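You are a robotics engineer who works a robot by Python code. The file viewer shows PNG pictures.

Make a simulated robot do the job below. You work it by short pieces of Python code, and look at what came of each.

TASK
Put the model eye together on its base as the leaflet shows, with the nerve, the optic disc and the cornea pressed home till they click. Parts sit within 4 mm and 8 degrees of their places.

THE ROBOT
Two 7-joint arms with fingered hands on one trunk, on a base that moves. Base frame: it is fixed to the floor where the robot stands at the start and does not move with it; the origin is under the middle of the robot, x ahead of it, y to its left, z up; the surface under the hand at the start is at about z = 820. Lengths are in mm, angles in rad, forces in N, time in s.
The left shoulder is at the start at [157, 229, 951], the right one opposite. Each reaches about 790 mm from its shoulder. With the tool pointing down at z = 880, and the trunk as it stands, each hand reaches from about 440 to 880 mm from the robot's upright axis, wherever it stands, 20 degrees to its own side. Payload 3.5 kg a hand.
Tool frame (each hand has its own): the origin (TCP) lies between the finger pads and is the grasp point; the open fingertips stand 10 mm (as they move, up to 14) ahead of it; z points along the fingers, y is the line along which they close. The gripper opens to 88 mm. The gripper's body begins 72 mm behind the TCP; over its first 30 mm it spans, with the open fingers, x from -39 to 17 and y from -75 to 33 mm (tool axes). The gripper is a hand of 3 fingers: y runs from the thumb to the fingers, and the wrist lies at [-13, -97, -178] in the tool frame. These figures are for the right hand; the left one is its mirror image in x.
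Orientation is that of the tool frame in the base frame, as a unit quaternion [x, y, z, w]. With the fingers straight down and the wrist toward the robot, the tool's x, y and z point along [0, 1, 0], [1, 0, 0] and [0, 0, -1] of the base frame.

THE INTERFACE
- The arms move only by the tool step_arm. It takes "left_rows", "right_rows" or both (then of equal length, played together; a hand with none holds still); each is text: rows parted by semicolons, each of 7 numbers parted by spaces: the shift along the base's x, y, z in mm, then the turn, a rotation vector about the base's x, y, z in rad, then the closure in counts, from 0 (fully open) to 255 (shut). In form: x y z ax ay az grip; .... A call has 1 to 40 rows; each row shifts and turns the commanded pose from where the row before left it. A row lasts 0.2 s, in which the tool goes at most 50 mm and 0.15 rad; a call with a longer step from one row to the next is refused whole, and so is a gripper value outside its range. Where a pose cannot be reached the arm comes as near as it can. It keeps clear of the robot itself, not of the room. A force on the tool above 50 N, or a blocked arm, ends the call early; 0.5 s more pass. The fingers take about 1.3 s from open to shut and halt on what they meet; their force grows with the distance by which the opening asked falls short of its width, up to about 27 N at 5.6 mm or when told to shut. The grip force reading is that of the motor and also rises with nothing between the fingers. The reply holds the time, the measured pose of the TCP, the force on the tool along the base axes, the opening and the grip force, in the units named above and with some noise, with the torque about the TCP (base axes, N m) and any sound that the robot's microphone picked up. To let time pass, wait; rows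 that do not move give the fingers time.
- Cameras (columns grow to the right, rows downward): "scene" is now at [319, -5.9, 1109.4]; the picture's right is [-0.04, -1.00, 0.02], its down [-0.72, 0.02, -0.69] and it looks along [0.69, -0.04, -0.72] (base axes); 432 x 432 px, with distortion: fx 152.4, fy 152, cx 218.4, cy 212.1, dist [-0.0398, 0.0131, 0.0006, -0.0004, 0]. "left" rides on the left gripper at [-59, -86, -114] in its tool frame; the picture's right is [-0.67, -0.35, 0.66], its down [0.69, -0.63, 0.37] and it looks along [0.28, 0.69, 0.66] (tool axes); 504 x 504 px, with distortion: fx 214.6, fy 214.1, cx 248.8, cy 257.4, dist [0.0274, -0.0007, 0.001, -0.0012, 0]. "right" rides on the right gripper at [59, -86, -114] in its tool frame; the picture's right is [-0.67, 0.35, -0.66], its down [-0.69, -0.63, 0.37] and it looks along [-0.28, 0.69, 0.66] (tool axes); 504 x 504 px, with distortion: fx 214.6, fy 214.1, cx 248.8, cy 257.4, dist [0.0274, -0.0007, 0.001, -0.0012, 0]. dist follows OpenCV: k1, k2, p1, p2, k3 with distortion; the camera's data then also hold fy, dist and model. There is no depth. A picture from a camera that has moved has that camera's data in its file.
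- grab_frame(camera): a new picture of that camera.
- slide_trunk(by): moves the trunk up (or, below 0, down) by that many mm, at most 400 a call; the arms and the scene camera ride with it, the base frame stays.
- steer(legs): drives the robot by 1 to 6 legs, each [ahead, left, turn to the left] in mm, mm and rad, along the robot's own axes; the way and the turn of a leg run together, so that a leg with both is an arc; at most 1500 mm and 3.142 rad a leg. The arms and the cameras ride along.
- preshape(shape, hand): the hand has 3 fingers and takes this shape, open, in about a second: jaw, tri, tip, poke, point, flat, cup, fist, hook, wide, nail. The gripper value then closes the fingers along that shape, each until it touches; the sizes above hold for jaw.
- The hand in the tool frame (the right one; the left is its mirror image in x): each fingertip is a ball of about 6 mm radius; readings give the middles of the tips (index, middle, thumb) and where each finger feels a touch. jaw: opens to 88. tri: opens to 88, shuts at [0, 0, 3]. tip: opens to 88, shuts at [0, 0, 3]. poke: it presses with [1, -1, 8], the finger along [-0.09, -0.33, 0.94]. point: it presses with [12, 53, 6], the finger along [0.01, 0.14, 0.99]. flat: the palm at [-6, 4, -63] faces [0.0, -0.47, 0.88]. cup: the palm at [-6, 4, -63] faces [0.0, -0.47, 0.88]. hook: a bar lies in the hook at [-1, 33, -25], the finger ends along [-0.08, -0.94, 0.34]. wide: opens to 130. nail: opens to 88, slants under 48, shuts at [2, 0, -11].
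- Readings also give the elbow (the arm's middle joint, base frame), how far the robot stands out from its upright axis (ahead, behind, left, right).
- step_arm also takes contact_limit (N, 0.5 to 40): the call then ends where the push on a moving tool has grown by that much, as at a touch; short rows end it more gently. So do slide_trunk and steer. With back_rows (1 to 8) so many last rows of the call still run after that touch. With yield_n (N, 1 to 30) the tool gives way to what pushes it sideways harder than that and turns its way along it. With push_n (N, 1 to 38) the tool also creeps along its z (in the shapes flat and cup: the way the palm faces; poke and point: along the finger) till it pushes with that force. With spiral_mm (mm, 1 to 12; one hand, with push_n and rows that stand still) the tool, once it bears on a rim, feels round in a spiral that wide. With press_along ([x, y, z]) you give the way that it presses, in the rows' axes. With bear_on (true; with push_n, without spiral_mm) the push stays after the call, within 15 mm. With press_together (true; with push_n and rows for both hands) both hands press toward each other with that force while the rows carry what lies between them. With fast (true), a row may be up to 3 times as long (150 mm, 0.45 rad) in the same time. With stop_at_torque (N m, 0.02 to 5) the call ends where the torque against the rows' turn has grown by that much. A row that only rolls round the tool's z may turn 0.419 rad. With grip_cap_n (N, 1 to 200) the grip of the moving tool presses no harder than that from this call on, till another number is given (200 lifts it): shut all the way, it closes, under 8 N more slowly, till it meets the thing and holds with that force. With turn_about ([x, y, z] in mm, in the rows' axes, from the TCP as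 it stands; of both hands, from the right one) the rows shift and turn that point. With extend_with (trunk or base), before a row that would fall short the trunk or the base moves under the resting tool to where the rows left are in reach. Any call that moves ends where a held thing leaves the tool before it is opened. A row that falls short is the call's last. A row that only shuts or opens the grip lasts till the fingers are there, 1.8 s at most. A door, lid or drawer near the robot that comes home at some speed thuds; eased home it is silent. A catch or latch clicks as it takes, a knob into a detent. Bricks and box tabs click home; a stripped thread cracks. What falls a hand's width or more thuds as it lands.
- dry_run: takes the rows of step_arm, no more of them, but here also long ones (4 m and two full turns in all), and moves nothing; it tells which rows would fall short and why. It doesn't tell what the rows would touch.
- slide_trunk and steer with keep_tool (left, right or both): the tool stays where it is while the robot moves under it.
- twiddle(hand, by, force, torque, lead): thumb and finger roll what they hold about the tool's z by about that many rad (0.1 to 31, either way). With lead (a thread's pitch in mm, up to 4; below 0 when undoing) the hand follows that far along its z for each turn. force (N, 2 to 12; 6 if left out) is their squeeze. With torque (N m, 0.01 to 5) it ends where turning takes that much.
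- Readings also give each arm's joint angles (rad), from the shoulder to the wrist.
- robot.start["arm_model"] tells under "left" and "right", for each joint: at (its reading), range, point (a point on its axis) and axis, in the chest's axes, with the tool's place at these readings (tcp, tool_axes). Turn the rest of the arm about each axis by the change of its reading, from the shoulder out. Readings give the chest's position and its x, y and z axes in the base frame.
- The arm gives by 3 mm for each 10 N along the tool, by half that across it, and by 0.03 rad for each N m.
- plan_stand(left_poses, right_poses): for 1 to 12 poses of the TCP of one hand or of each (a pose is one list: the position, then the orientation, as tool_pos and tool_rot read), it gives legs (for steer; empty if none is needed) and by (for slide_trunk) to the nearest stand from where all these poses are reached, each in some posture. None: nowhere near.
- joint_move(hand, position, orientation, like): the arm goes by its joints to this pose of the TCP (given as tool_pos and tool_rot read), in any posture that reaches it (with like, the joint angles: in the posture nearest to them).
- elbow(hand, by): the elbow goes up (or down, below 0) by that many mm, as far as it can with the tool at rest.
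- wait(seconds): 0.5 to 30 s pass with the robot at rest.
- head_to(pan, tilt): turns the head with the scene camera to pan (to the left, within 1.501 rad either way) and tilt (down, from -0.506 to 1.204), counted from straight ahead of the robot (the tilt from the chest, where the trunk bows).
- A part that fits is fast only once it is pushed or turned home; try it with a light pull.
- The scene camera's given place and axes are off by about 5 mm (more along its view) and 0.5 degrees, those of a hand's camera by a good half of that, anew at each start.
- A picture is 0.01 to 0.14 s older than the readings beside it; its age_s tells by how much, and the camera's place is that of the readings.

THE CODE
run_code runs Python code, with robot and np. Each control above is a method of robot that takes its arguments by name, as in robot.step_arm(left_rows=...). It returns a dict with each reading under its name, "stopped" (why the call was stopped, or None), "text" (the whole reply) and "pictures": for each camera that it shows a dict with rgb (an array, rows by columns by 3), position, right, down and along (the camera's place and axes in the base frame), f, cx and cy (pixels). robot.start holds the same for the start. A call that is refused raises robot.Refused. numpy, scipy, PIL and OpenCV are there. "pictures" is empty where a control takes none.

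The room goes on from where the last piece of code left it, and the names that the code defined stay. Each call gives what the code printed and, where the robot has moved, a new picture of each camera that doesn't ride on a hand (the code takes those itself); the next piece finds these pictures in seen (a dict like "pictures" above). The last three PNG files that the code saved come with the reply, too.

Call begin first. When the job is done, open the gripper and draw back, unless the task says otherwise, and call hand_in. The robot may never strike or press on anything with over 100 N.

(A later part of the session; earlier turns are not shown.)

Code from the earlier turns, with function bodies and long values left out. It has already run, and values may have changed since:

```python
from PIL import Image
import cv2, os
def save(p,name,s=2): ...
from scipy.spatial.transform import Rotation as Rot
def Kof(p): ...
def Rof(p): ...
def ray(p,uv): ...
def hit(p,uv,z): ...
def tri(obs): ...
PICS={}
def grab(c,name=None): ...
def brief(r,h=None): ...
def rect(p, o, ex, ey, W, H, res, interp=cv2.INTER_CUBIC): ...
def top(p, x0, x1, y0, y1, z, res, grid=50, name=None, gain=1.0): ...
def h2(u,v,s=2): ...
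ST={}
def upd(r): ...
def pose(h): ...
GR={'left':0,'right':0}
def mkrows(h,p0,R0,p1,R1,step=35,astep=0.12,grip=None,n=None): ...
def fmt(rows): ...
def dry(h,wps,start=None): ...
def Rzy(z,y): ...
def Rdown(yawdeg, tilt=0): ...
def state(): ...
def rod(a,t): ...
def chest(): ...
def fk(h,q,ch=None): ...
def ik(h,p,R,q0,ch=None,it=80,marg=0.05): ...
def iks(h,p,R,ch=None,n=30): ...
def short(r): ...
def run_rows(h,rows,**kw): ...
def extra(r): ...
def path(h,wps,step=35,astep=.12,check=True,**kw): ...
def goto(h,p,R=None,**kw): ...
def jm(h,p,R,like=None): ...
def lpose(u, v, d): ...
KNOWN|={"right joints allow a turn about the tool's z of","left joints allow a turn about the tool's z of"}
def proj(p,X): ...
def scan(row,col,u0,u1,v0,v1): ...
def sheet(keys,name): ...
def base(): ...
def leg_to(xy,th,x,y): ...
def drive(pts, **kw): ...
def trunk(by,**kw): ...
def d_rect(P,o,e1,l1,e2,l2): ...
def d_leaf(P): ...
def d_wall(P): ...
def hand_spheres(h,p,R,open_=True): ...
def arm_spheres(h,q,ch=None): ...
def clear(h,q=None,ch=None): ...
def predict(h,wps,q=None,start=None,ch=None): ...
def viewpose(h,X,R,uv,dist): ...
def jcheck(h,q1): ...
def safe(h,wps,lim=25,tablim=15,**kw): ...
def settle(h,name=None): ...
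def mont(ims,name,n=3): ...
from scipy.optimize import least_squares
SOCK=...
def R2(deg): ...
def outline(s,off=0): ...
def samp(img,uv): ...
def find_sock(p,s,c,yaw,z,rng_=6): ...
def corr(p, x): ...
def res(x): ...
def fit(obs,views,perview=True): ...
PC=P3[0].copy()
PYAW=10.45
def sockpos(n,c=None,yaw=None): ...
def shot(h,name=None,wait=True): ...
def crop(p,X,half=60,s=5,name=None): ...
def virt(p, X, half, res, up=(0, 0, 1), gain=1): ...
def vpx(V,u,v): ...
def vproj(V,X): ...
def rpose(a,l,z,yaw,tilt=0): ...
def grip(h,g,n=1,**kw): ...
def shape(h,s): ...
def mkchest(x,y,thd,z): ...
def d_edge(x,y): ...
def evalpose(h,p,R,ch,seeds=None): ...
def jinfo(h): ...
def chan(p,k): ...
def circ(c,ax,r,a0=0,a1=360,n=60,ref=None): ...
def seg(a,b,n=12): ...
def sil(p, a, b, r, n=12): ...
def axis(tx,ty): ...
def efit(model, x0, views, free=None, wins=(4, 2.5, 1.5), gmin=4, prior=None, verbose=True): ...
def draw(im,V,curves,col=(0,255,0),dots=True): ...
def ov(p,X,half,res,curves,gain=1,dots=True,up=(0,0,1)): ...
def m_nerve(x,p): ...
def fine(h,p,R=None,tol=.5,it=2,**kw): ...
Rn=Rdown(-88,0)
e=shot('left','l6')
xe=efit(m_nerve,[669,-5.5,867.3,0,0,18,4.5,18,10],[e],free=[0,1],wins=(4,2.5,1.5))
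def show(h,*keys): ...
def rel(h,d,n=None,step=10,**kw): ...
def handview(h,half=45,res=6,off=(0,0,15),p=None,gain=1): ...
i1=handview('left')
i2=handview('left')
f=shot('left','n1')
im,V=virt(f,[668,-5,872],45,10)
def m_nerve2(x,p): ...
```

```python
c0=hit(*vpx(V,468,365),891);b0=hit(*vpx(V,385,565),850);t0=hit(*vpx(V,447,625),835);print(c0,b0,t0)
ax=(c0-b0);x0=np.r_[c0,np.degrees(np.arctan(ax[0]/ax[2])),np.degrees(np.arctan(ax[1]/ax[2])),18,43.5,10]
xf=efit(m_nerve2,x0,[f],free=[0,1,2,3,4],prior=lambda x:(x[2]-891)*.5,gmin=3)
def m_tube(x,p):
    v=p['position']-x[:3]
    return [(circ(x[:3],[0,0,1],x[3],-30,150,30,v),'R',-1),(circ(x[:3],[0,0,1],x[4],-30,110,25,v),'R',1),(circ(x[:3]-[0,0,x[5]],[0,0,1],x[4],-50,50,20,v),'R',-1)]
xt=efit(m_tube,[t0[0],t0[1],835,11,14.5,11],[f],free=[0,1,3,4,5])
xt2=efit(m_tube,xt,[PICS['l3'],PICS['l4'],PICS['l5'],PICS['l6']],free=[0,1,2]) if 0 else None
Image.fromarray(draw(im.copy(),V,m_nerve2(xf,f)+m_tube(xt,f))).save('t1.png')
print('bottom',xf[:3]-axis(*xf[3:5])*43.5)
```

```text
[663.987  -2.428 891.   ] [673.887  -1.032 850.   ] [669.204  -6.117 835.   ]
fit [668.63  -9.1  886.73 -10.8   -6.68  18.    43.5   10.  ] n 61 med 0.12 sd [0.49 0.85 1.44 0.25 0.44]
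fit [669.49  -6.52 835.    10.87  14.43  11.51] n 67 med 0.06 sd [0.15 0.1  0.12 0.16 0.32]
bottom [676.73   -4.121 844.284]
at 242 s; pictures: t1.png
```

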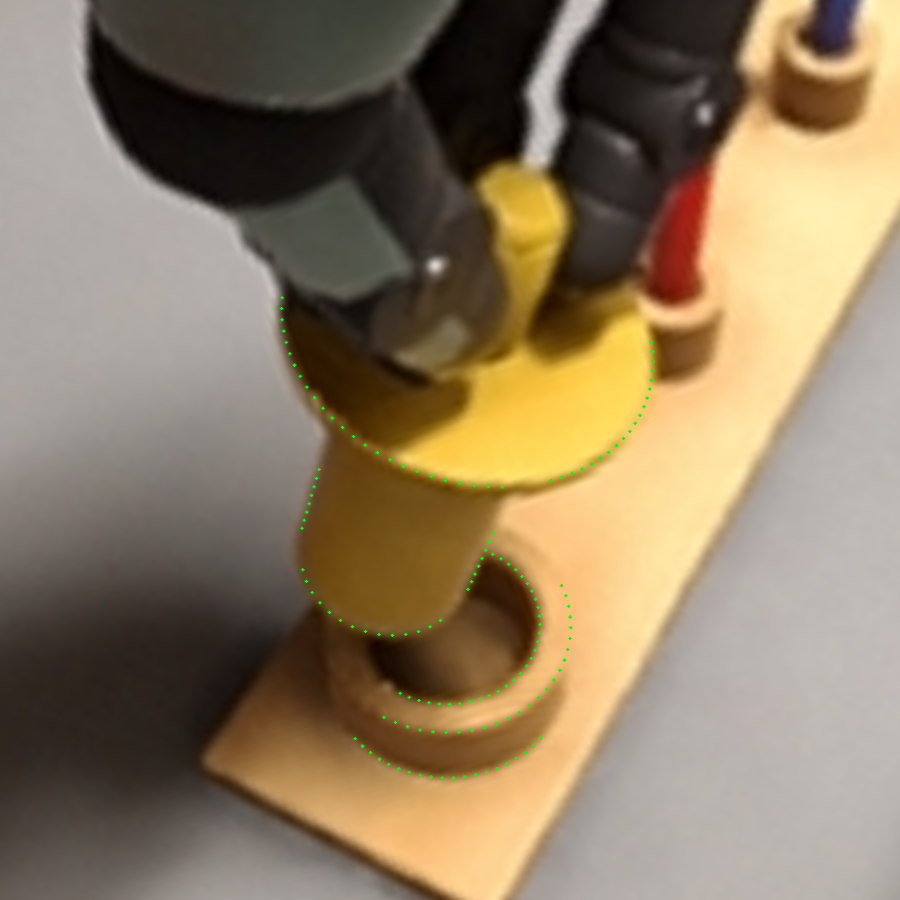

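```python
def rot_between(a,b):
    a=np.array(a,float)/np.linalg.norm(a);b=np.array(b,float)/np.linalg.norm(b);c=np.cross(a,b);s=np.linalg.norm(c)
    return Rot.from_rotvec(c/(s+1e-12)*np.arctan2(s,a@b))
def carry_pose(h,X,dR,Xt,tool=None):
    # tool pose which takes held point X to Xt while turning by dR
    p,R=tool or pose(h); return np.array(Xt,float)+dR.apply(p-np.array(X,float)),dR*R
cN=np.array([667.3,-7.3,889.3]);dR=rot_between(axis(-10.8,-6.7),[0,0,1])
p1,R1=carry_pose('left',cN,dR,[669.5,-6.5,885])
r=goto('left',p1,R1,step=4,astep=.05);f=shot('left','n2');show('left')
xf=efit(m_nerve2,[669.5,-6.5,885,0,0,18,43.5,10],[f],free=[0,1,3,4],gmin=3)
xt=efit(m_tube,xt,[f],free=[0,1])
Image.fromarray(ov(f,[668,-5,865],45,8,m_nerve2(xf,f)+m_tube(xt,f))).save('t1.png')
print('bottom',xf[:3]-axis(*xf[3:5])*43.5)
```

```text
>> {'left_touch': [[-4.6, 9.4, 3.5], [2.2, 5.8, -1.9], [0.2, -1.0, 1.3]]}
left pos [672.2, -2.5, 897.1] F [-0.2, 0.3, 0.0] T [-0.02, -0.01, 0.01] open 0.0 gf 14.3 tips [[-6.5, 11.0, 4.6], [7.9, -6.5, 0.9], [-0.6, -4.5, 1.0]]
fit [669.72  -7.75 885.     0.41   0.99  18.    43.5   10.  ] n 48 med 0.16 sd [0.09 0.12 0.29 0.24]
fit [668.31  -6.62 835.    10.87  14.43  11.51] n 65 med 0.11 sd [0.1  0.08]
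bottom [669.413  -8.503 841.508]
at 244 s; pictures: scene, t1.png
```

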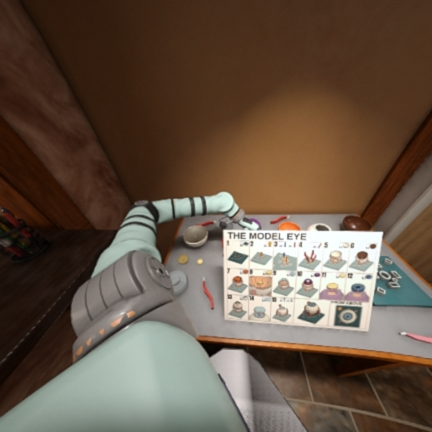

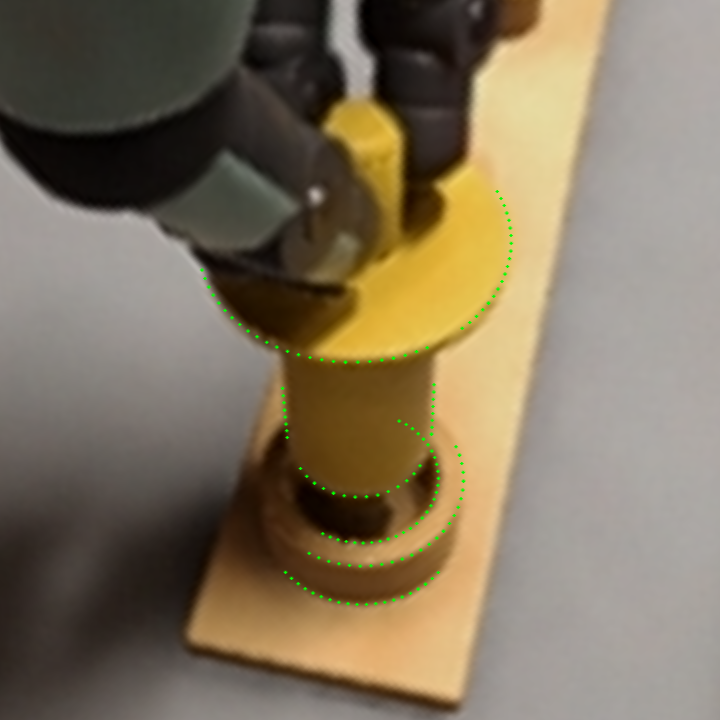

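```python
KNOWN|={'left_touch','right_touch'}
r=rel('left',[-1.0,1.6,-3],step=3);f=shot('left')
xf=efit(m_nerve2,[668.5,-6.5,882,0,0,18,43.5,10],[f],free=[0,1,3,4],gmin=3)
xt=efit(m_tube,xt,[f],free=[0,1]);e_=xt[:2]-(xf[:3]-axis(*xf[3:5])*43.5)[:2];print(e_)
r=rel('left',np.r_[np.clip(e_,-1,1)*.7,-1],step=3)
r=rel('left',[0,0,-16],step=2,contact_limit=2.5);state();show('left')
f=shot('left');Image.fromarray(virt(f,[668,-5,860],45,7)[0]).save('t1.png')
```

```text
fit [668.94  -6.13 882.    -0.35   0.55  18.    43.5   10.  ] n 51 med 0.2 sd [0.1  0.13 0.33 0.25]
fit [669.03  -6.94 835.    10.87  14.43  11.51] n 62 med 0.22 sd [0.13 0.12]
[-0.185 -0.395]
STOPPED: stopped in row 8 (left hand): the force on the tool changed by as much as was asked; the commanded pose now lies on the row's line, as far along as the tool got
  >> {'stopped in row 8 (left hand)': "the force on the tool changed by as much as was asked; the commanded pose now lies on the row's line, as far along as the tool got"}
left pos [671.5, -2.5, 880.9] F [-0.6, 1.2, 0.6] T [-0.02, 0.05, 0.01] open 0.0 gf 14.0 tips [[-8.1, 10.4, 4.0], [7.7, -7.6, 0.1], [-1.9, -3.2, 1.0]]
at 249 s; pictures: scene, t1.png
```

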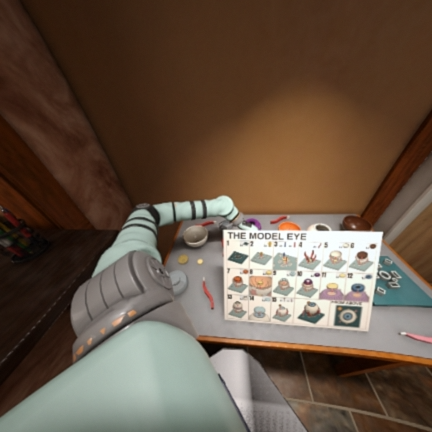

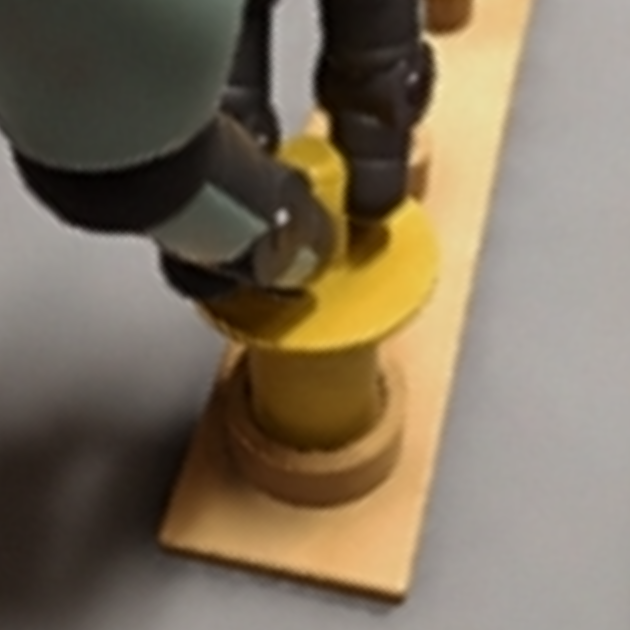

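```python
def release(h,g,up=2,n=4,**kw):
    g0=min(GR[h],255); rows=[[0,0,up/n,0,0,0,int(g0+(g-g0)*(i+1)/n)] for i in range(n)]; GR[h]=g
    return run_rows(h,rows+[[0,0,0,0,0,0,g]],**kw)
release('left',190,up=3);show('left')
rel('left',[0,0,25],step=8)
grip('left',95)
fine('left',[668.5,-5,905],Rn);e=shot('left');show('left')
xe=efit(m_nerve,[669,-6.5,867.3,0,0,18,4.5,18,10],[e],free=[0,1,3,4],prior=lambda x:x[3:5]*.3)
Image.fromarray(ov(e,xe[:3]+[0,0,10],50,6,m_nerve(xe,e))).save('t1.png')
```

```text
left pos [672.6, -1.1, 884.1] F [-0.2, -0.3, -0.2] T [0.01, 0.02, -0.01] open 21.5 gf 0.0 tips [[-8.0, 16.8, 4.0], [8.0, 16.5, 3.2], [0.7, -17.9, 1.3]]
left pos [667.9, -6.5, 905.7] F [-0.4, -0.4, 0.4] T [-0.03, -0.02, -0.01] open 54.3 gf 0.0 tips [[-7.2, 32.7, 3.7], [6.9, 34.1, 4.3], [0.5, -33.8, 2.4]]
fit [668.48  -6.39 867.3    1.7    0.8   18.     4.5   18.    10.  ] n 81 med 0.19 sd [0.1  0.07 0.53 0.36]
at 257 s; pictures: scene, t1.png
```

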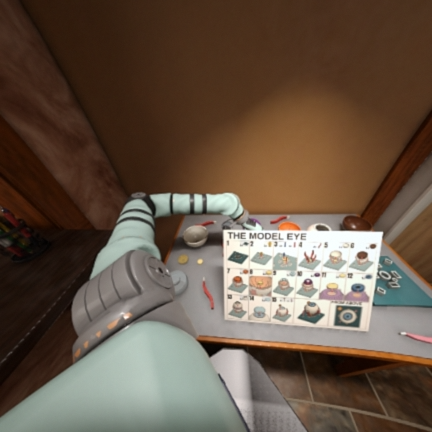

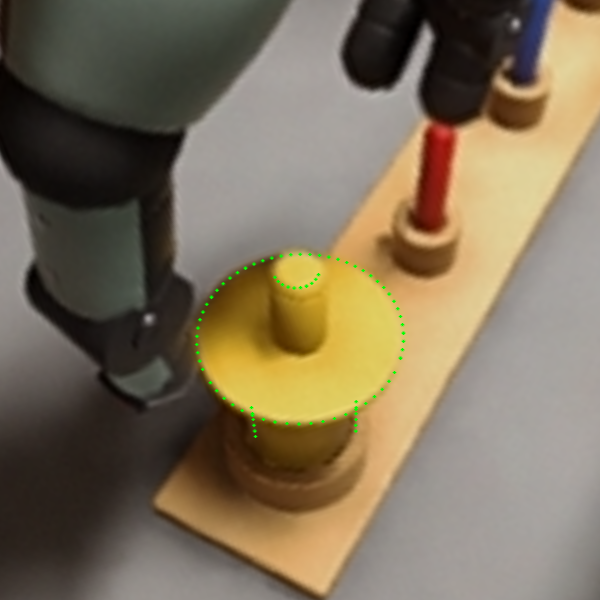

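```python
grip('left',108)
fine('left',[668.6,-6.2,885],Rn)
r=goto('left',[668.6,-6.2,866],Rn,step=5,contact_limit=3);state();show('left')
r=grip('left',255,grip_cap_n=7);state();show('left');print(ST.get('left_touch'));i1=handview('left')
r=grip('left',255,n=2,grip_cap_n=14);state();show('left')
r=rel('left',[0,0,6],step=3,contact_limit=6);state();show('left');i2=handview('left')
mont([i1,i2],'t1.png',2)
```

```text
left pos [667.7, -5.9, 863.0] F [0.1, -0.3, 0.3] T [0.03, 0.01, 0.01] open 50.6 gf 0.1 tips [[-6.5, 30.8, 4.5], [6.5, 32.3, 4.2], [0.0, -32.0, 2.0]]
left pos [667.6, -6.5, 864.3] F [0.9, -2.0, 0.0] T [-0.06, 0.02, 0.03] open 17.8 gf 7.5 tips [[-7.1, 12.6, 3.2], [6.5, 11.9, 3.3], [-0.6, -15.9, 2.6]]
[[-5.2, 15.6, -8.4], [6.2, 7.8, 1.6], [0.2, -17.8, -9.4]]
left pos [667.6, -6.5, 864.0] F [1.3, -2.0, 0.3] T [-0.08, -0.01, 0.01] open 17.2 gf 14.6 tips [[-8.3, 11.0, 2.2], [8.4, 10.6, 3.2], [-0.9, -13.3, 0.9]]
left pos [668.0, -7.1, 868.5] F [-0.1, -0.2, 0.4] T [-0.03, 0.0, 0.01] open 16.3 gf 13.3 tips [[-8.3, 11.0, 2.2], [8.4, 10.6, 3.2], [-0.6, -13.9, 1.5]]
at 268 s; pictures: scene, t1.png
```

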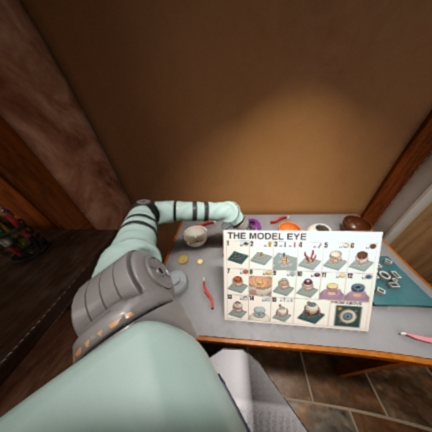

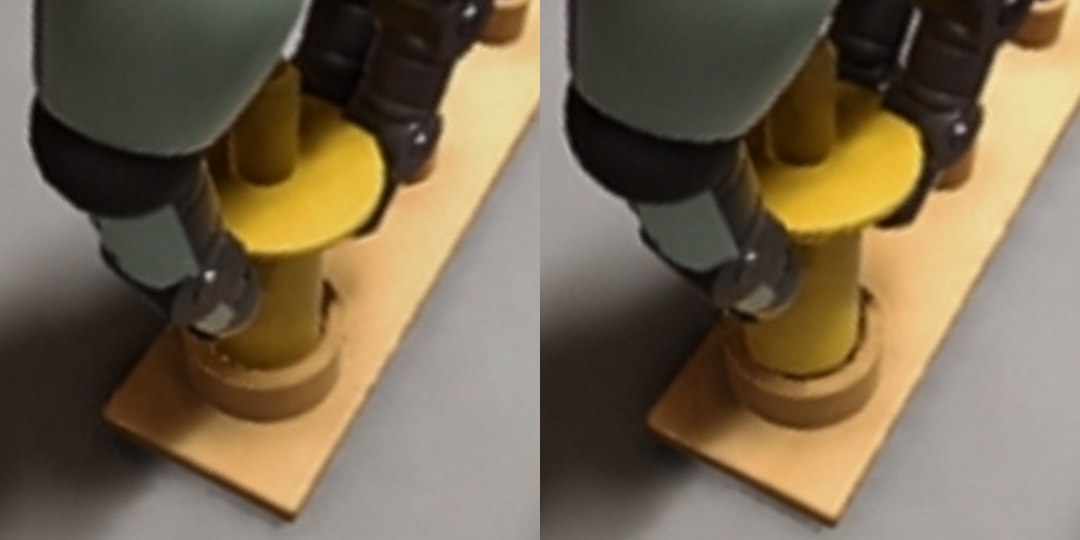

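```python
r=rel('left',[0,0,30],step=4,contact_limit=6);state();show('left');print(ST.get('left_touch'))
f=shot('left','n3');pp,RR=pose('left')
im,V=virt(f,pp-[0,0,10],45,9);Image.fromarray(im).save('t1.png')
```

```text
left pos [666.8, -5.9, 902.0] F [-0.1, 0.8, -0.3] T [0.03, 0.01, 0.01] open 16.4 gf 13.6 tips [[-8.3, 11.0, 2.2], [8.5, 11.3, 1.8], [-0.4, -14.3, 1.9]]
[[-5.0, 16.3, -7.5], [6.0, 8.0, 2.7], [-0.1, -14.7, -5.9]]
at 271 s; pictures: scene, t1.png
```

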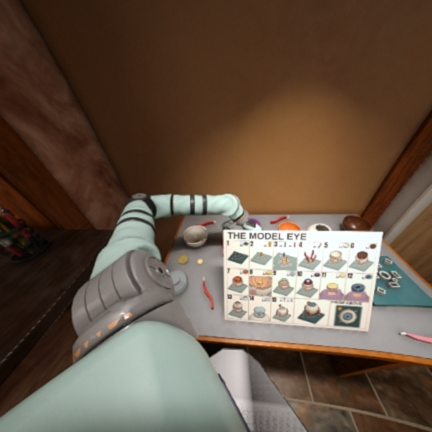

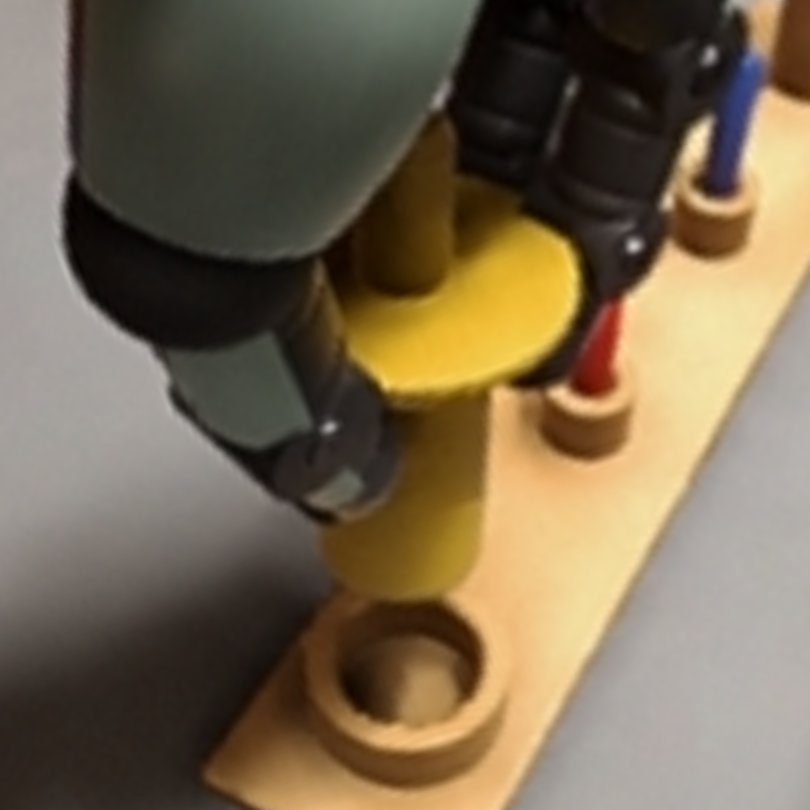

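```python
def left_out():
    safe('left',[([700,60,1000],Rdown(-75,0)),([690,110,1100],Rdown(-65,0)),([620,90,1220],Rdown(-55,5)),rpose(430,170,1220,-30,10)],step=30)
def set_trunk(z):
    if abs(ST['chest position'][2]-z)>12: trunk(z-ST['chest position'][2])
def to_asm(x=268,y=-842,th=50):
    drive([('m',30,-100),('m',60,-840),('t',th),('m',x,y)])
left_out();jinfo('left');show('left')
to_asm();set_trunk(1120);jinfo('left');jinfo('right');show('left')
upd(robot.head_to(pan=0,tilt=.7));
```

```text
left pos [552.4, -124.0, 1217.3] q [1.384, 1.356, -0.539, 2.189, 2.014, -1.634, 1.206] elb [589.9, 246.9, 1245.2] {'leaf': 118, 'wall': 266, 'tab': 315, 'counter': 212}
left pos [552.4, -124.0, 1217.3] F [-1.0, -0.4, -0.3] T [-0.02, 0.02, -0.02] open 16.1 gf 14.3 tips [[-7.2, 10.2, 3.4], [7.4, 10.0, 2.4], [-0.4, -14.3, 1.9]]
base [266.0, -849.4, 0.839] stopped None out [474.0, 260.0, 549.0, 580.0]
chest [283.8, -830.3, 1120.9] pitch 10.0 [-197.0, 258.0] None
left pos [427.7, -416.0, 1155.7] q [1.595, 1.513, -0.689, 2.258, 2.054, -1.504, 1.192] elb [49.3, -355.1, 1212.1] {'leaf': 148, 'wall': 511, 'tab': 252, 'counter': 687}
right pos [703.2, -665.1, 1167.7] q [1.244, 1.677, -0.382, 2.206, 2.185, -1.26, 0.71] elb [766.0, -1065.7, 1200.6] {'leaf': 308, 'wall': 180, 'tab': 246, 'counter': 1068}
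left pos [427.7, -416.0, 1155.7] F [0.8, -0.1, -0.4] T [-0.01, 0.0, 0.03] open 16.1 gf 14.0 tips [[-7.2, 10.2, 3.4], [7.4, 10.0, 2.4], [-0.4, -14.3, 1.9]]
at 290 s; pictures: scene
```

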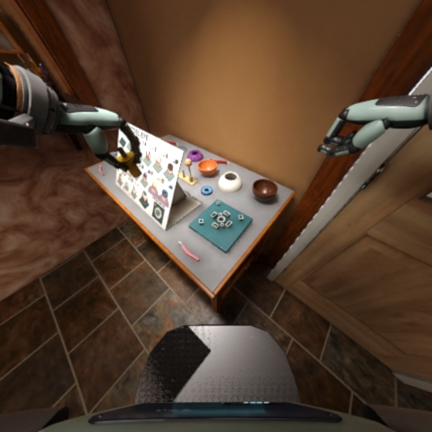

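```python
def plate_fit(views,skip=(),upd_=True,verbose=True,rng_=3,only=None):
    global PC,PYAW
    obs=[]
    for k,p in enumerate(views):
        for n,s in SOCK.items():
            if n in skip or (only and n not in only): continue
            X=sockpos(n);uv=proj(p,X)
            if not(8<uv[0]<496 and 8<uv[1]<496): continue
            g=find_sock(p,s,X[:2],PYAW,X[2],rng_)
            if g is not None and g[2]>.42: obs.append((k,n,g[0]))
    def res(x):
        out=[];c=np.r_[x[:2],PC[2]];Q=[corr(p,x[3+6*k:9+6*k]) for k,p in enumerate(views)]
        for k,n,uv in obs: out.append((proj(Q[k],sockpos(n,c,x[2]))-uv)/.15)
        return np.r_[np.ravel(out),(x[3:].reshape(-1,6)/np.r_[[.6]*3,[.002]*3]).ravel(),(x[:3]-[PC[0],PC[1],PYAW])/[1.5,1.5,.5]]
    so=least_squares(res,np.r_[PC[:2],PYAW,np.zeros(6*len(views))],loss='soft_l1',x_scale=np.r_[1,1,1,[1,1,1,.003,.003,.003]*len(views)])
    x=so.x;rr=so.fun[:2*len(obs)].reshape(-1,2)*.15
    if verbose: print('plate',x[:3].round(2),'n',[sum(o[0]==k for o in obs) for k in range(len(views))],'med res',np.median(np.linalg.norm(rr,axis=1)).round(2) if len(obs) else None,'bad',[(o[0],o[1]) for o,q in zip(obs,rr) if np.linalg.norm(q)>.7])
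    if upd_: PC=np.r_[x[:2],PC[2]];PYAW=x[2]
    return [corr(p,x[3+6*k:9+6*k]) for k,p in enumerate(views)]
def sock_curves(names_=None):
    return [np.c_[sockpos(n)[:2]+outline(SOCK[n],0)[::2]@R2(PYAW).T,np.full(24,sockpos(n)[2])] for n in (names_ or SOCK)]
RL=Rdown(15,0)
safe('left',[([520,-520,1130],Rdown(15,5)),([PC[0],PC[1],1000],RL),([PC[0],PC[1],915],RL)]);jinfo('left')
RO=Rdown(125,40);po=viewpose('right',[PC[0],PC[1],865],RO,(95,300),235);print(po)
safe('right',[([740,-620,1080],RO),(po,RO)]);jinfo('right')
vs=plate_fit([shot('left'),shot('right')])
mont([ov(p,[PC[0],PC[1],880],65,4.6,sock_curves()) for p in vs],'t1.png',2)
```

```text
left pos [623.9, -470.3, 913.0] q [1.442, 0.688, -1.15, 1.834, 1.328, -1.436, 1.323] elb [266.8, -356.2, 1078.2] {'leaf': 94, 'wall': 323, 'tab': 109, 'counter': 698}
[ 711.565 -472.13   969.208]
right pos [709.8, -471.3, 968.4] q [0.916, 0.733, -0.422, 1.51, 2.264, -1.103, -0.667] elb [755.4, -891.7, 969.4] {'leaf': 148, 'wall': 78, 'tab': 91, 'counter': 886}
plate [ 623.46 -469.8    10.28] n [8, 9] med res 0.15 bad []
at 298 s; pictures: scene, t1.png
```

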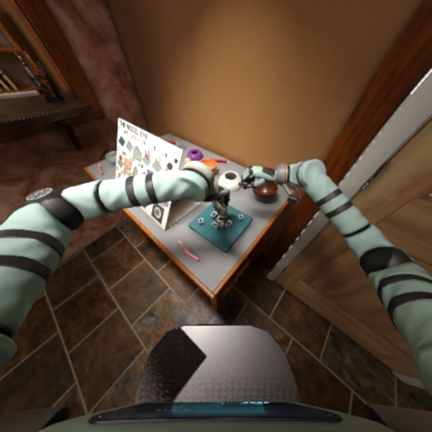

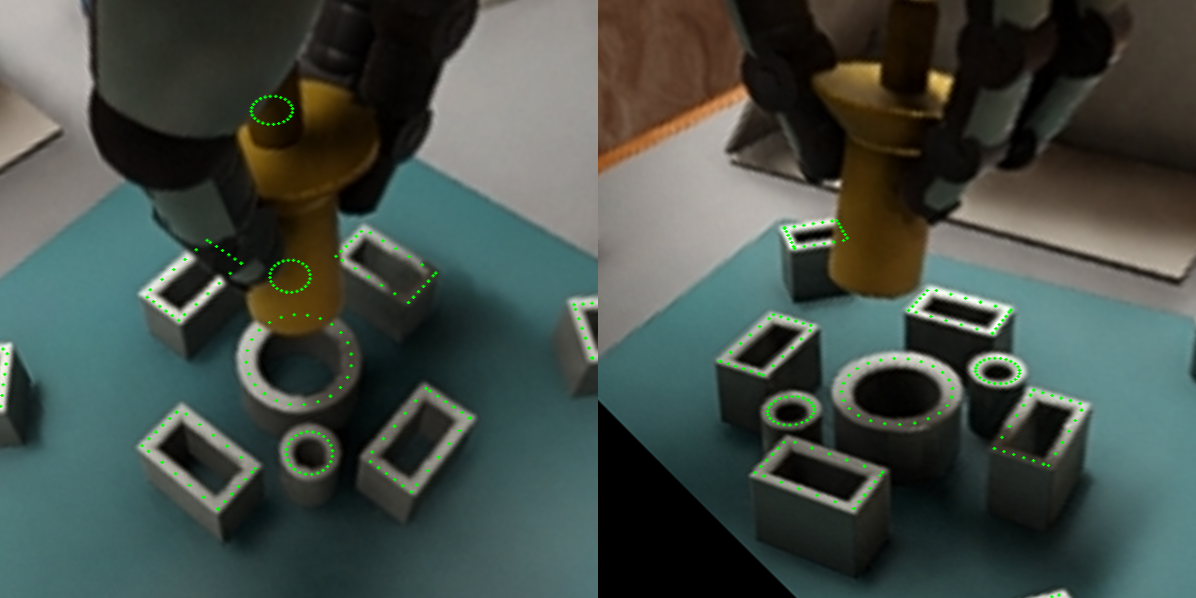

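```python
def m_stem(x,p):
    b=x[:3];ax=axis(x[3],x[4]);rs=x[5];v=p['position']-b
    L=[(s,'yel',1) for s in sil(p,b+ax*1.5,b+ax*(16 if p['cam']=='left' else 20),rs,10)]
    L+=[(circ(b+ax*.3,ax,rs-.3,-65,65,16,v),'yel',1)]
    if p['cam']=='left':
        L[1]=(sil(p,b+ax*1.5,b+ax*8,rs,10)[1],'yel',1)
        L[0]=(sil(p,b+ax*1.5,b+ax*26,rs,10)[0],'yel',1)
    return L
def stem_fit(vs,x0,free=range(6),name='t1.png'):
    x=efit(m_stem,x0,vs,free=free,gmin=3)
    if name: mont([ov(p,[PC[0],PC[1],x[2]+5],45,6,m_stem(x,p)+sock_curves(['C']),gain=1.5) for p in vs],name,2)
    return x
Vs=[virt(p,[PC[0],PC[1],880],65,4.6)[1] for p in vs]
b0,_=tri([vpx(Vs[0],297,298),vpx(Vs[1],875-598,272)]);print(b0,_)
xs=stem_fit(vs,np.r_[b0,2,2,10])
```

```text
[ 620.171 -473.19   886.976] [array([-0.1, -0. ]), array([-0.2,  0. ])]
fit [ 620.19 -472.49  884.79    1.36    6.92    9.57] n 69 med 0.18 sd [0.17 0.21 0.14 0.84 1.01 0.08]
at 298 s; pictures: t1.png
```

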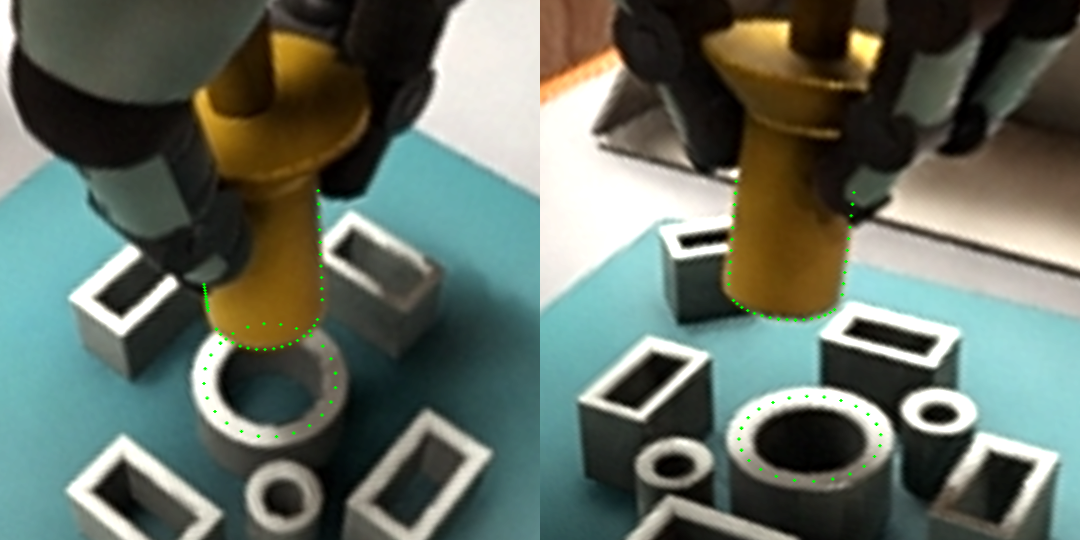

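```python
Vs=[virt(p,[PC[0],PC[1],xs[2]+5],45,6)[1] for p in vs]
t0,_=tri([vpx(Vs[0],243,98),vpx(Vs[1],820-540,48)]);print(t0,_);d=t0-xs[:3];print(np.linalg.norm(d),np.degrees(np.arctan(d[:2]/d[2])))
def m_stem(x,p):
    b=x[:3];ax=axis(x[3],x[4]);rs=x[5];v=p['position']-b
    L=[(s,'yel',1) for s in sil(p,b+ax*1.5,b+ax*20,rs,10)]
    if p['cam']=='left':
        L[1]=(sil(p,b+ax*1.5,b+ax*8,rs,10)[1],'yel',1)
        L[0]=(sil(p,b+ax*1.5,b+ax*26,rs,10)[0],'yel',1)
        L+=[(circ(b+ax*x[6],ax,17.8,-15,100,20,v),'R',1)]
    else:
        L[0]=(sil(p,b+ax*1.5,b+ax*13,rs,10)[0],'yel',1)
        L+=[(circ(b+ax*x[6],ax,17.8,190,275,20,v),'yel',1)]
    L+=[(circ(b+ax*.3,ax,rs-.3,-65,65,16,v),'yel',1)]
    return L
xs=stem_fit(vs,np.r_[xs[:3],np.degrees(np.arctan(d[:2]/d[2])),9.57,43.5],free=range(7))
```

```text
[ 622.083 -465.608  926.826] [array([-0.4, -0.1]), array([-0.3,  0. ])]
42.64159924584895 [2.58  9.299]
fit [ 619.91 -472.67  884.83    3.18    8.66    9.63   42.14] n 110 med 0.26 sd [0.12 0.14 0.16 0.42 0.34 0.08 0.28]
at 298 s; pictures: t1.png
```

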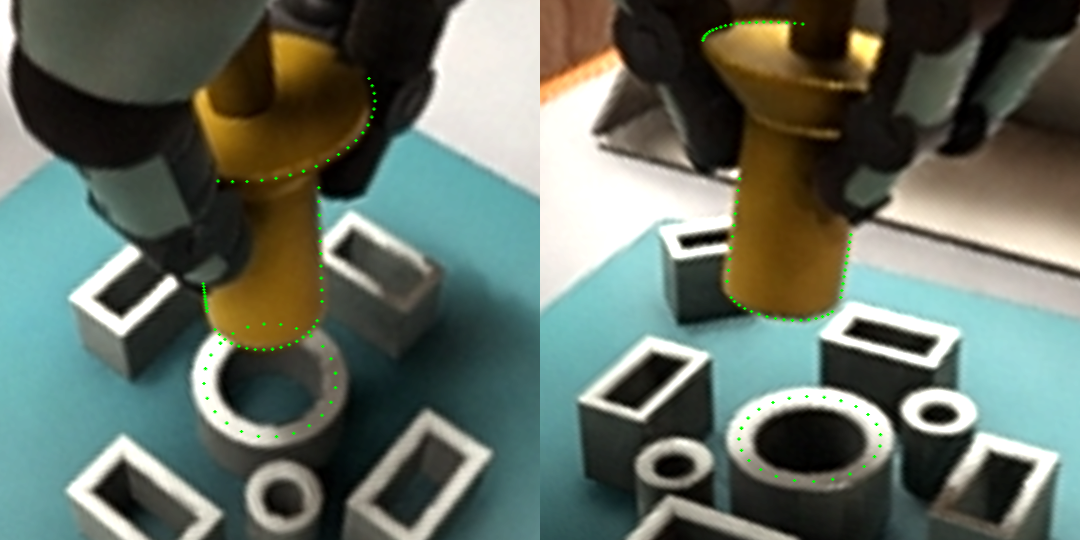

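```python
def two(skip=(),**kw):
    state();return plate_fit([shot('left',wait=False),shot('right',wait=False)],skip=skip,**kw)
p1,R1=carry_pose('left',xs[:3],rot_between(axis(2.8,8.8),[0,0,1]),[PC[0],PC[1],864])
print(predict('left',[(p1,R1)])[0])
goto('left',p1,R1,step=6,astep=.04)
vs=two(skip=('C','blue','gl'))
xs=stem_fit(vs,[PC[0],PC[1],864,0,0,9.6,42.5],free=[0,1,2,3,4]);print(xs[:2]-PC[:2]);show('left')
```

```text
{'leaf': 109, 'wall': 317, 'tab': 89, 'counter': 704, 'err': 0.0}
plate [ 623.46 -470.25   10.4 ] n [7, 7] med res 0.27 bad [(0, 'red'), (0, 'N')]
fit [ 623.03 -470.92  866.8     0.53    1.08    9.6    42.5 ] n 109 med 0.26 sd [0.11 0.14 0.11 0.33 0.26]
[-0.422 -0.669]
left pos [625.7, -471.3, 896.4] F [0.9, -0.3, -0.4] T [0.01, 0.0, -0.01] open 15.1 gf 13.6 tips [[-7.2, 10.2, 3.4], [8.1, 9.7, 2.8], [0.4, -14.0, 1.5]]
at 299 s; pictures: scene, t1.png
```

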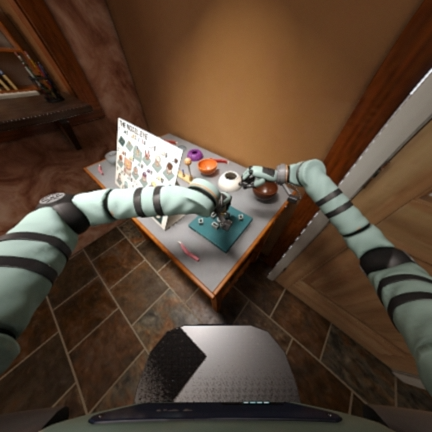

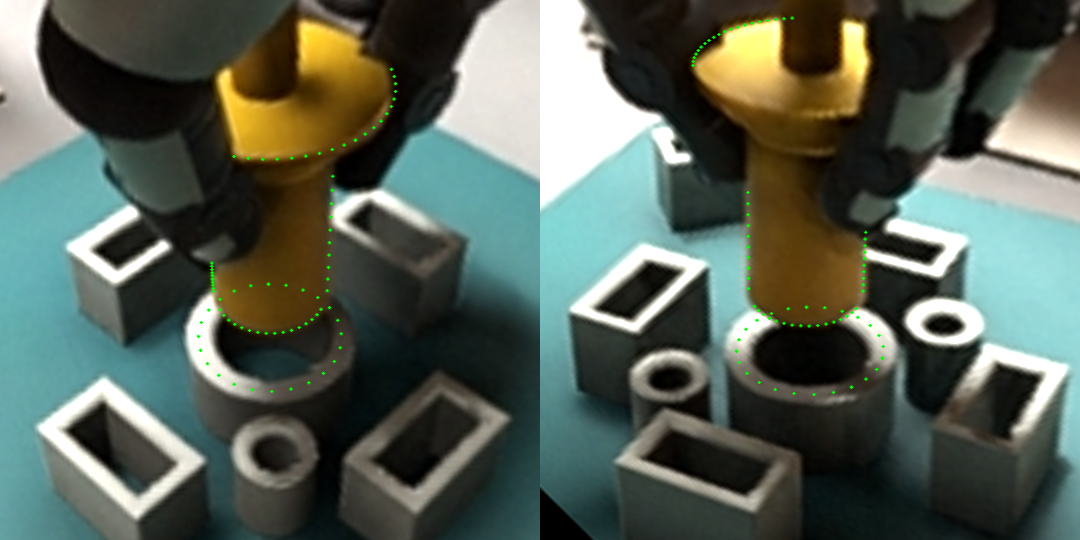

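```python
rel('left',[0.4,0.6,-8],step=3)
vs=two(skip=('C','blue','gl'))
xs=stem_fit(vs,[PC[0],PC[1],858.8,0,0,9.6,42.5],free=[0,1,2,3,4],name=None);e_=PC[:2]-xs[:2];print(e_);show('left')
if np.linalg.norm(e_)>.3: rel('left',np.r_[e_,0],n=1)
r=rel('left',[0,0,-17],step=1.5,contact_limit=4);state();show('left')
vs=two(skip=('C','blue','gl'),upd_=False)
mont([virt(p,[PC[0],PC[1],865],45,6,gain=1.4)[0] for p in vs],'t1.png',2)
```

```text
plate [ 623.31 -469.44   10.47] n [6, 6] med res 0.19 bad [(0, 'red'), (0, 'W'), (1, 'N')]
fit [ 623.84 -469.4   858.16   -0.03    1.74    9.6    42.5 ] n 105 med 0.19 sd [0.09 0.13 0.1  0.33 0.25]
[-0.523 -0.045]
left pos [625.3, -470.3, 888.2] F [0.0, -0.6, 0.3] T [-0.01, 0.0, -0.01] open 15.1 gf 13.5 tips [[-7.2, 10.2, 3.4], [8.1, 9.7, 2.8], [0.4, -14.0, 1.5]]
left pos [623.7, -470.2, 872.6] F [0.6, 0.8, 1.3] T [0.02, -0.03, -0.01] open 15.1 gf 13.5 tips [[-7.2, 10.2, 3.4], [8.1, 9.7, 2.8], [0.4, -14.0, 1.5]]
plate [ 623.83 -469.41   10.38] n [6, 6] med res 0.25 bad [(0, 'red'), (0, 'W')]
at 305 s; pictures: scene, t1.png
```

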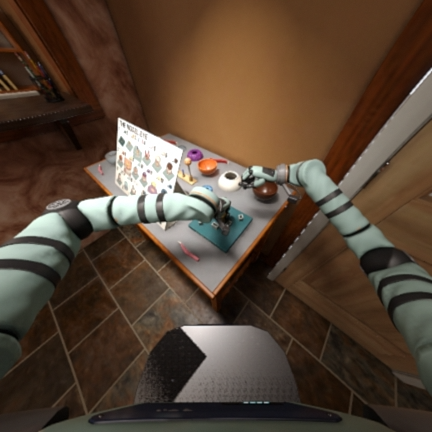

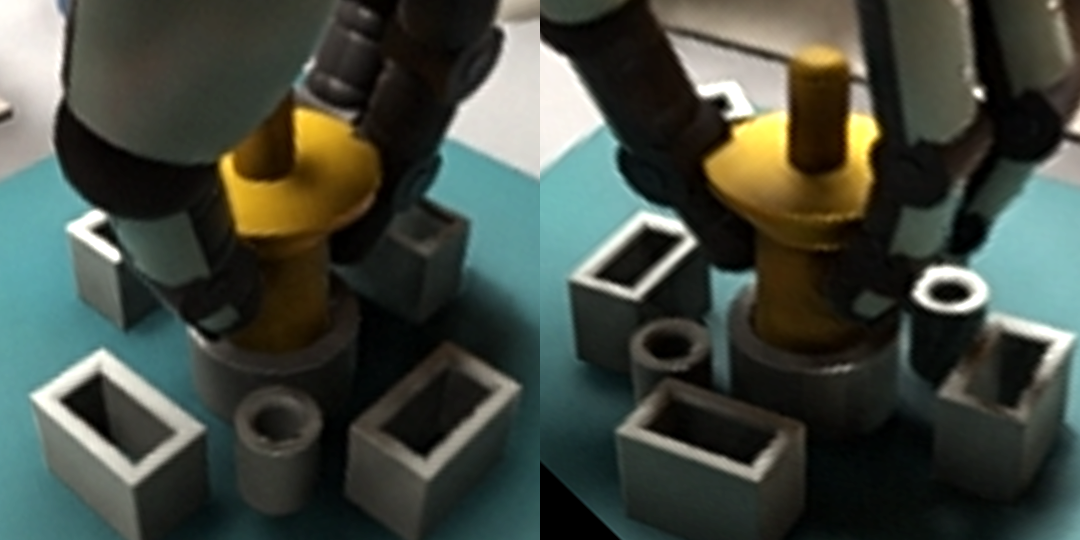

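```python
r=rel('left',[0,0,-5],step=1,contact_limit=8);print(r['text'][:600]);state();show('left');print(ST.get('left_touch'))
```

```text
>> {'heard': 'snap'}
time: 306.2
left_tool_pos: [624.5, -470.1, 869.0]
left_tool_rot: [0.607, 0.791, 0.079, -0.027]
left_contact_force: [2.3, -0.9, 5.9]
left_torque: [0.09, 0.03, -0.01]
left_opening: 15.8
left_finger_force: 14.1
left_shape: tri
left_fingertips: [[-7.2, 10.5, 1.6], [6.1, 9.9, 1.7], [-1.4, -15.0, 2.1]]
left_touch: [[-6.7, 15.2, -10.6], [5.3, 8.1, 2.9], [-0.1, -13.5, -0.4]]
left_joint angles: [1.367, 0.634, -1.234, 1.869, 1.045, -1.464, 1.405]
left_elbow: [272.3, -363.9, 1051.9]
right_tool_pos: [709.7, -473.5, 969.1]
right_tool_rot: [-0.279, 0.896, 0.329, -0.102]
right_contact_force: [0.6, -0.2, 0.6]
left pos [624.5, -470.1, 869.0] F [0.9, -1.7, 5.1] T [0.05, 0.0, -0.06] open 15.8 gf 13.7 tips [[-7.2, 10.5, 1.6], [6.1, 9.9, 1.7], [-1.4, -15.0, 2.1]]
[[-6.7, 15.0, -11.1], [5.2, 8.2, 3.6], [0.6, -13.1, -1.0]]
at 307 s; pictures: scene
```

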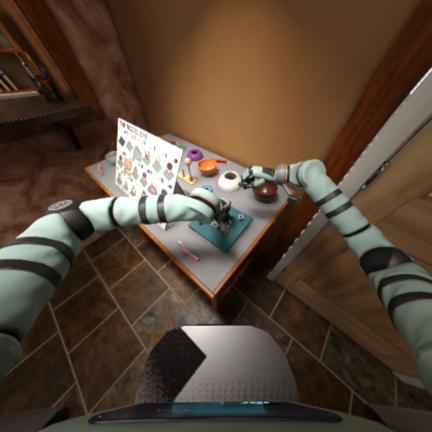

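```python
for i in range(4):
    r=rel('left',[0,0,1],n=2);state();print(ST['left_tool_pos'],ST['left_mean force'])
    if ST['left_mean force'][2]<-1.5: break
rel('left',[0,0,-1],n=2)
release('left',110,up=0,n=6);show('left')
rel('left',[0,0,70],step=8,contact_limit=4);
vs=two(skip=('C',))
mont([virt(p,[PC[0],PC[1],872],45,6,gain=1.2)[0] for p in vs],'t1.png',2)
```

```text
[624.3, -470.1, 868.9] [1.29, -1.31, 5.0]
[624.2, -470.1, 869.0] [1.1, -1.33, 1.88]
[624.2, -470.1, 869.2] [0.7, -1.33, -0.84]
[624.2, -470.1, 869.2] [0.57, -1.46, -1.26]
left pos [624.5, -469.1, 870.7] F [-0.4, -0.2, -0.3] T [0.02, -0.01, 0.0] open 52.2 gf 0.1 tips [[-8.1, 30.9, 2.8], [7.3, 31.9, 3.1], [0.3, -33.2, 2.9]]
plate [ 623.38 -469.38   10.35] n [8, 8] med res 0.15 bad []
at 319 s; pictures: scene, t1.png
```

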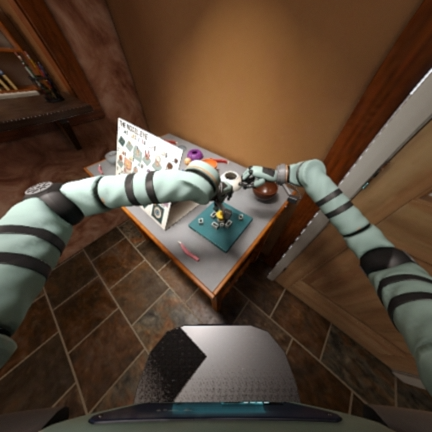

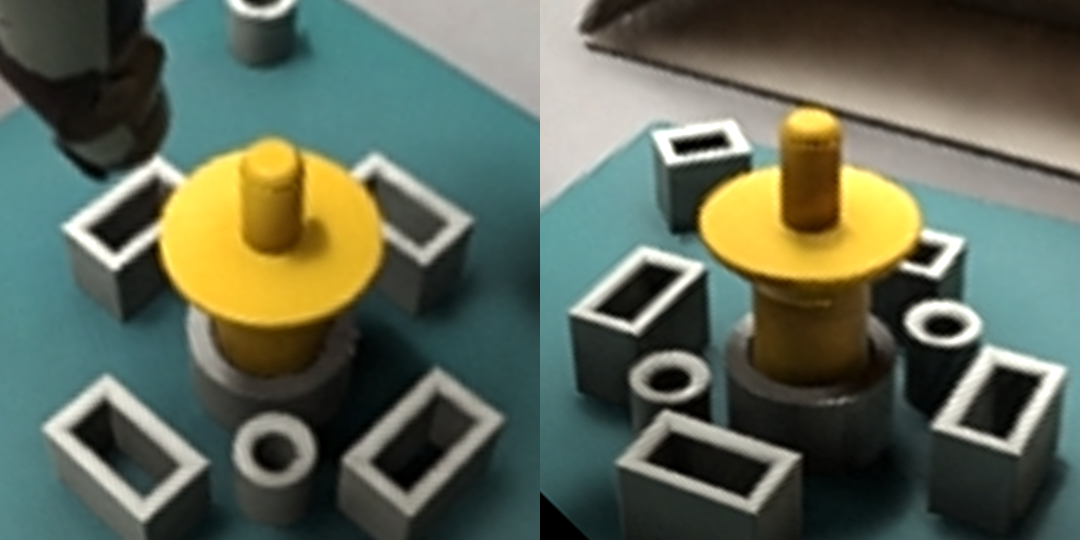

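```python
def m_fl(x,p):
    c=x[:3];v=p['position']-c
    return [(circ(c,[0,0,1],x[3],-120,120,50,v),'yel' if 0 else 'R',1)]+[(circ(c+[0,0,x[4]],[0,0,1],3.9,130,230,10,v),'yel',1)]
xF=efit(m_fl,[PC[0],PC[1],882.5,18,18],vs)
safe('right',[([760,-640,1010],Rdown(115,45))])
shape('left','tip');grip('left',205)
safe('left',[([600,-470,1000],Rdown(25,0))])
p=shot('right');pp,RR=pose('left');print(RR.inv().apply(p['position']-pp))
def toolplane(p,h,res=4,y0=-150,y1=70,z0=-230,z1=30):
    pp,RR=p['tools'][h];ey=RR.apply([0,1,0]);ez=RR.apply([0,0,1])
    im=np.ascontiguousarray(np.clip(rect(p,pp+ey*y0+ez*z0,ey,ez,y1-y0,z1-z0,res)*1.3,0,255).astype(np.uint8));o=im.copy()
    for y in range(int(np.ceil(y0/20)*20),y1,20): u=int((y-y0)*res);cv2.line(o,(u,0),(u,9999),(0,255,0));cv2.putText(im,str(y),(u+2,12),0,.4,(255,255,0))
    for z in range(int(np.ceil(z0/20)*20),z1,20): v=int((z-z0)*res);cv2.line(o,(0,v),(9999,v),(0,255,0));cv2.putText(im,str(z),(2,v-2),0,.4,(255,255,0))
    return cv2.addWeighted(im,.8,o,.2,0)
Image.fromarray(toolplane(p,'left',3.2)).save('t1.png')
```

```text
fit [ 623.54 -469.49  882.16   17.95   17.82] n 119 med 0.09 sd [0.06 0.09 0.1  0.05 0.13]
[-371.421   20.99   -32.48 ]
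at 324 s; pictures: scene, t1.png
```

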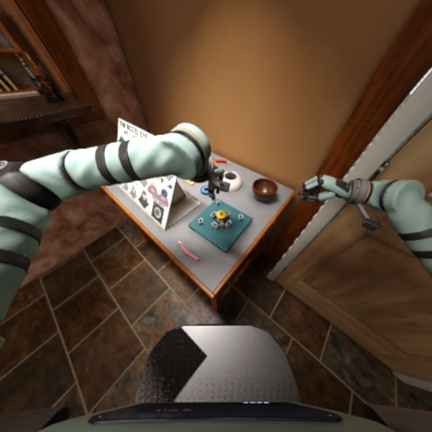

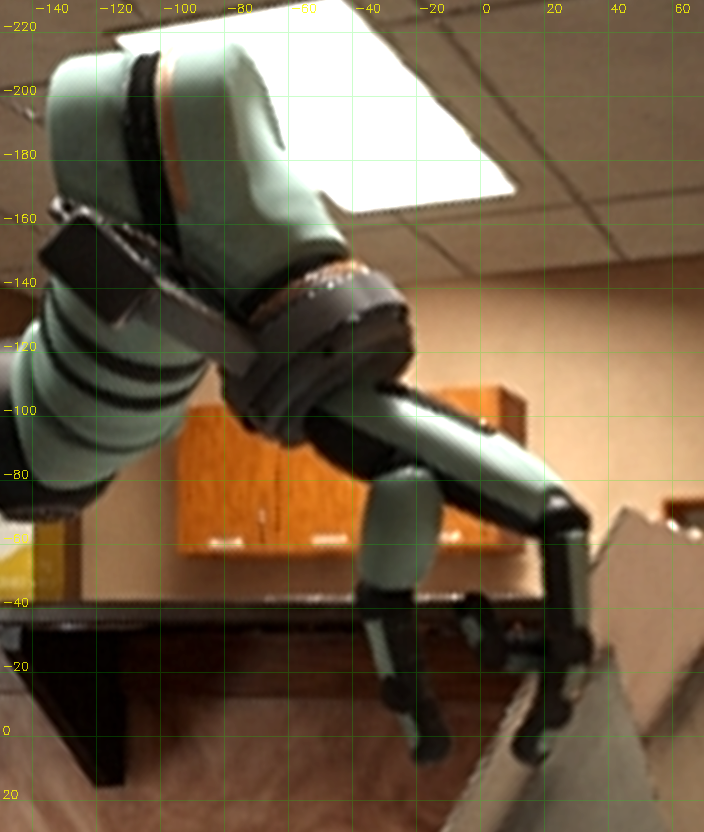

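```python
FLZ=882.2
def park_right(): safe('right',[rpose(430,-200,ST['chest position'][2]+45,40,15)])
def park_left(): safe('left',[rpose(430,170,ST['chest position'][2]+40,-30,10)])
def to_L(x=110,y=10,th=-40):
    set_trunk(1185)
    drive([('m',60,-840),('t',th),('m',30,-100),('m',x,y)])
def elbow_to(h,z):
    d=z-ST[h+'_elbow'][2]
    if abs(d)>15: upd(robot.elbow(hand=h,by=float(d)))
park_right();safe('left',[([520,-500,1130],Rdown(20,10))]);park_left();jinfo('left');jinfo('right')
to_L();upd(robot.head_to(pan=.9,tilt=.6))
def left_in():
    safe('left',[([640,90,1220],Rdown(-50,10))]);safe('left',[([710,110,1080],Rdown(-65,10))]);jinfo('left')
    if ST['left_elbow'][2]>1230: elbow_to('left',1215)
    safe('left',[([720,50,990],Rdown(-78,5))]);jinfo('left')
left_in()
```

```text
left pos [425.2, -417.3, 1159.4] q [1.58, 1.52, -0.639, 2.258, 2.084, -1.518, 1.187] elb [47.3, -351.2, 1208.1] {'leaf': 155, 'wall': 516, 'tab': 248, 'counter': 685}
right pos [700.2, -663.1, 1162.2] q [1.271, 1.672, -0.401, 2.22, 2.171, -1.262, 0.738] elb [767.9, -1063.0, 1197.4] {'leaf': 302, 'wall': 181, 'tab': 243, 'counter': 1063}
chest [268.6, -847.2, 1188.6] pitch 5.6 [-264.0, 191.0] None
base [110.8, 14.0, -0.678] stopped None out [463.0, 258.0, 554.0, 574.0]
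left pos [712.4, 108.0, 1080.6] q [1.415, 2.143, -1.532, 1.979, 2.499, -0.672, -0.476] elb [450.9, 405.2, 1301.1] {'leaf': 118, 'wall': 194, 'tab': 276, 'counter': 165}
left pos [720.9, 52.4, 990.9] q [2.08, 1.773, -2.443, 1.796, 2.73, -0.559, -0.93] elb [523.2, 338.4, 1298.0] {'leaf': 79, 'wall': 169, 'tab': 186, 'counter': 193}
at 351 s; pictures: scene
```

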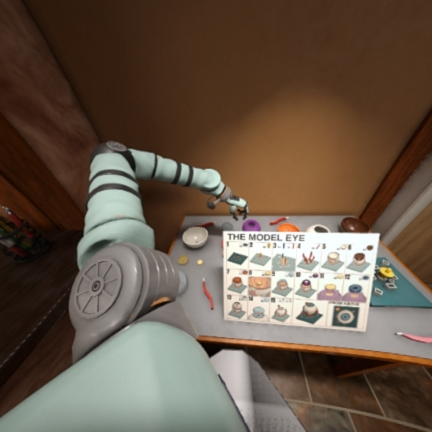

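```python
r=upd(robot.elbow(hand='left',by=-30));print(r['text'][-300:] if r['stopped'] else '');jinfo('left')
```

```text
left pos [720.2, 51.1, 989.7] q [1.515, 1.831, -1.789, 1.82, 2.569, -0.628, -0.747] elb [521.7, 352.6, 1277.1] {'leaf': 80, 'wall': 169, 'tab': 187, 'counter': 168}
at 352 s; pictures: scene
```

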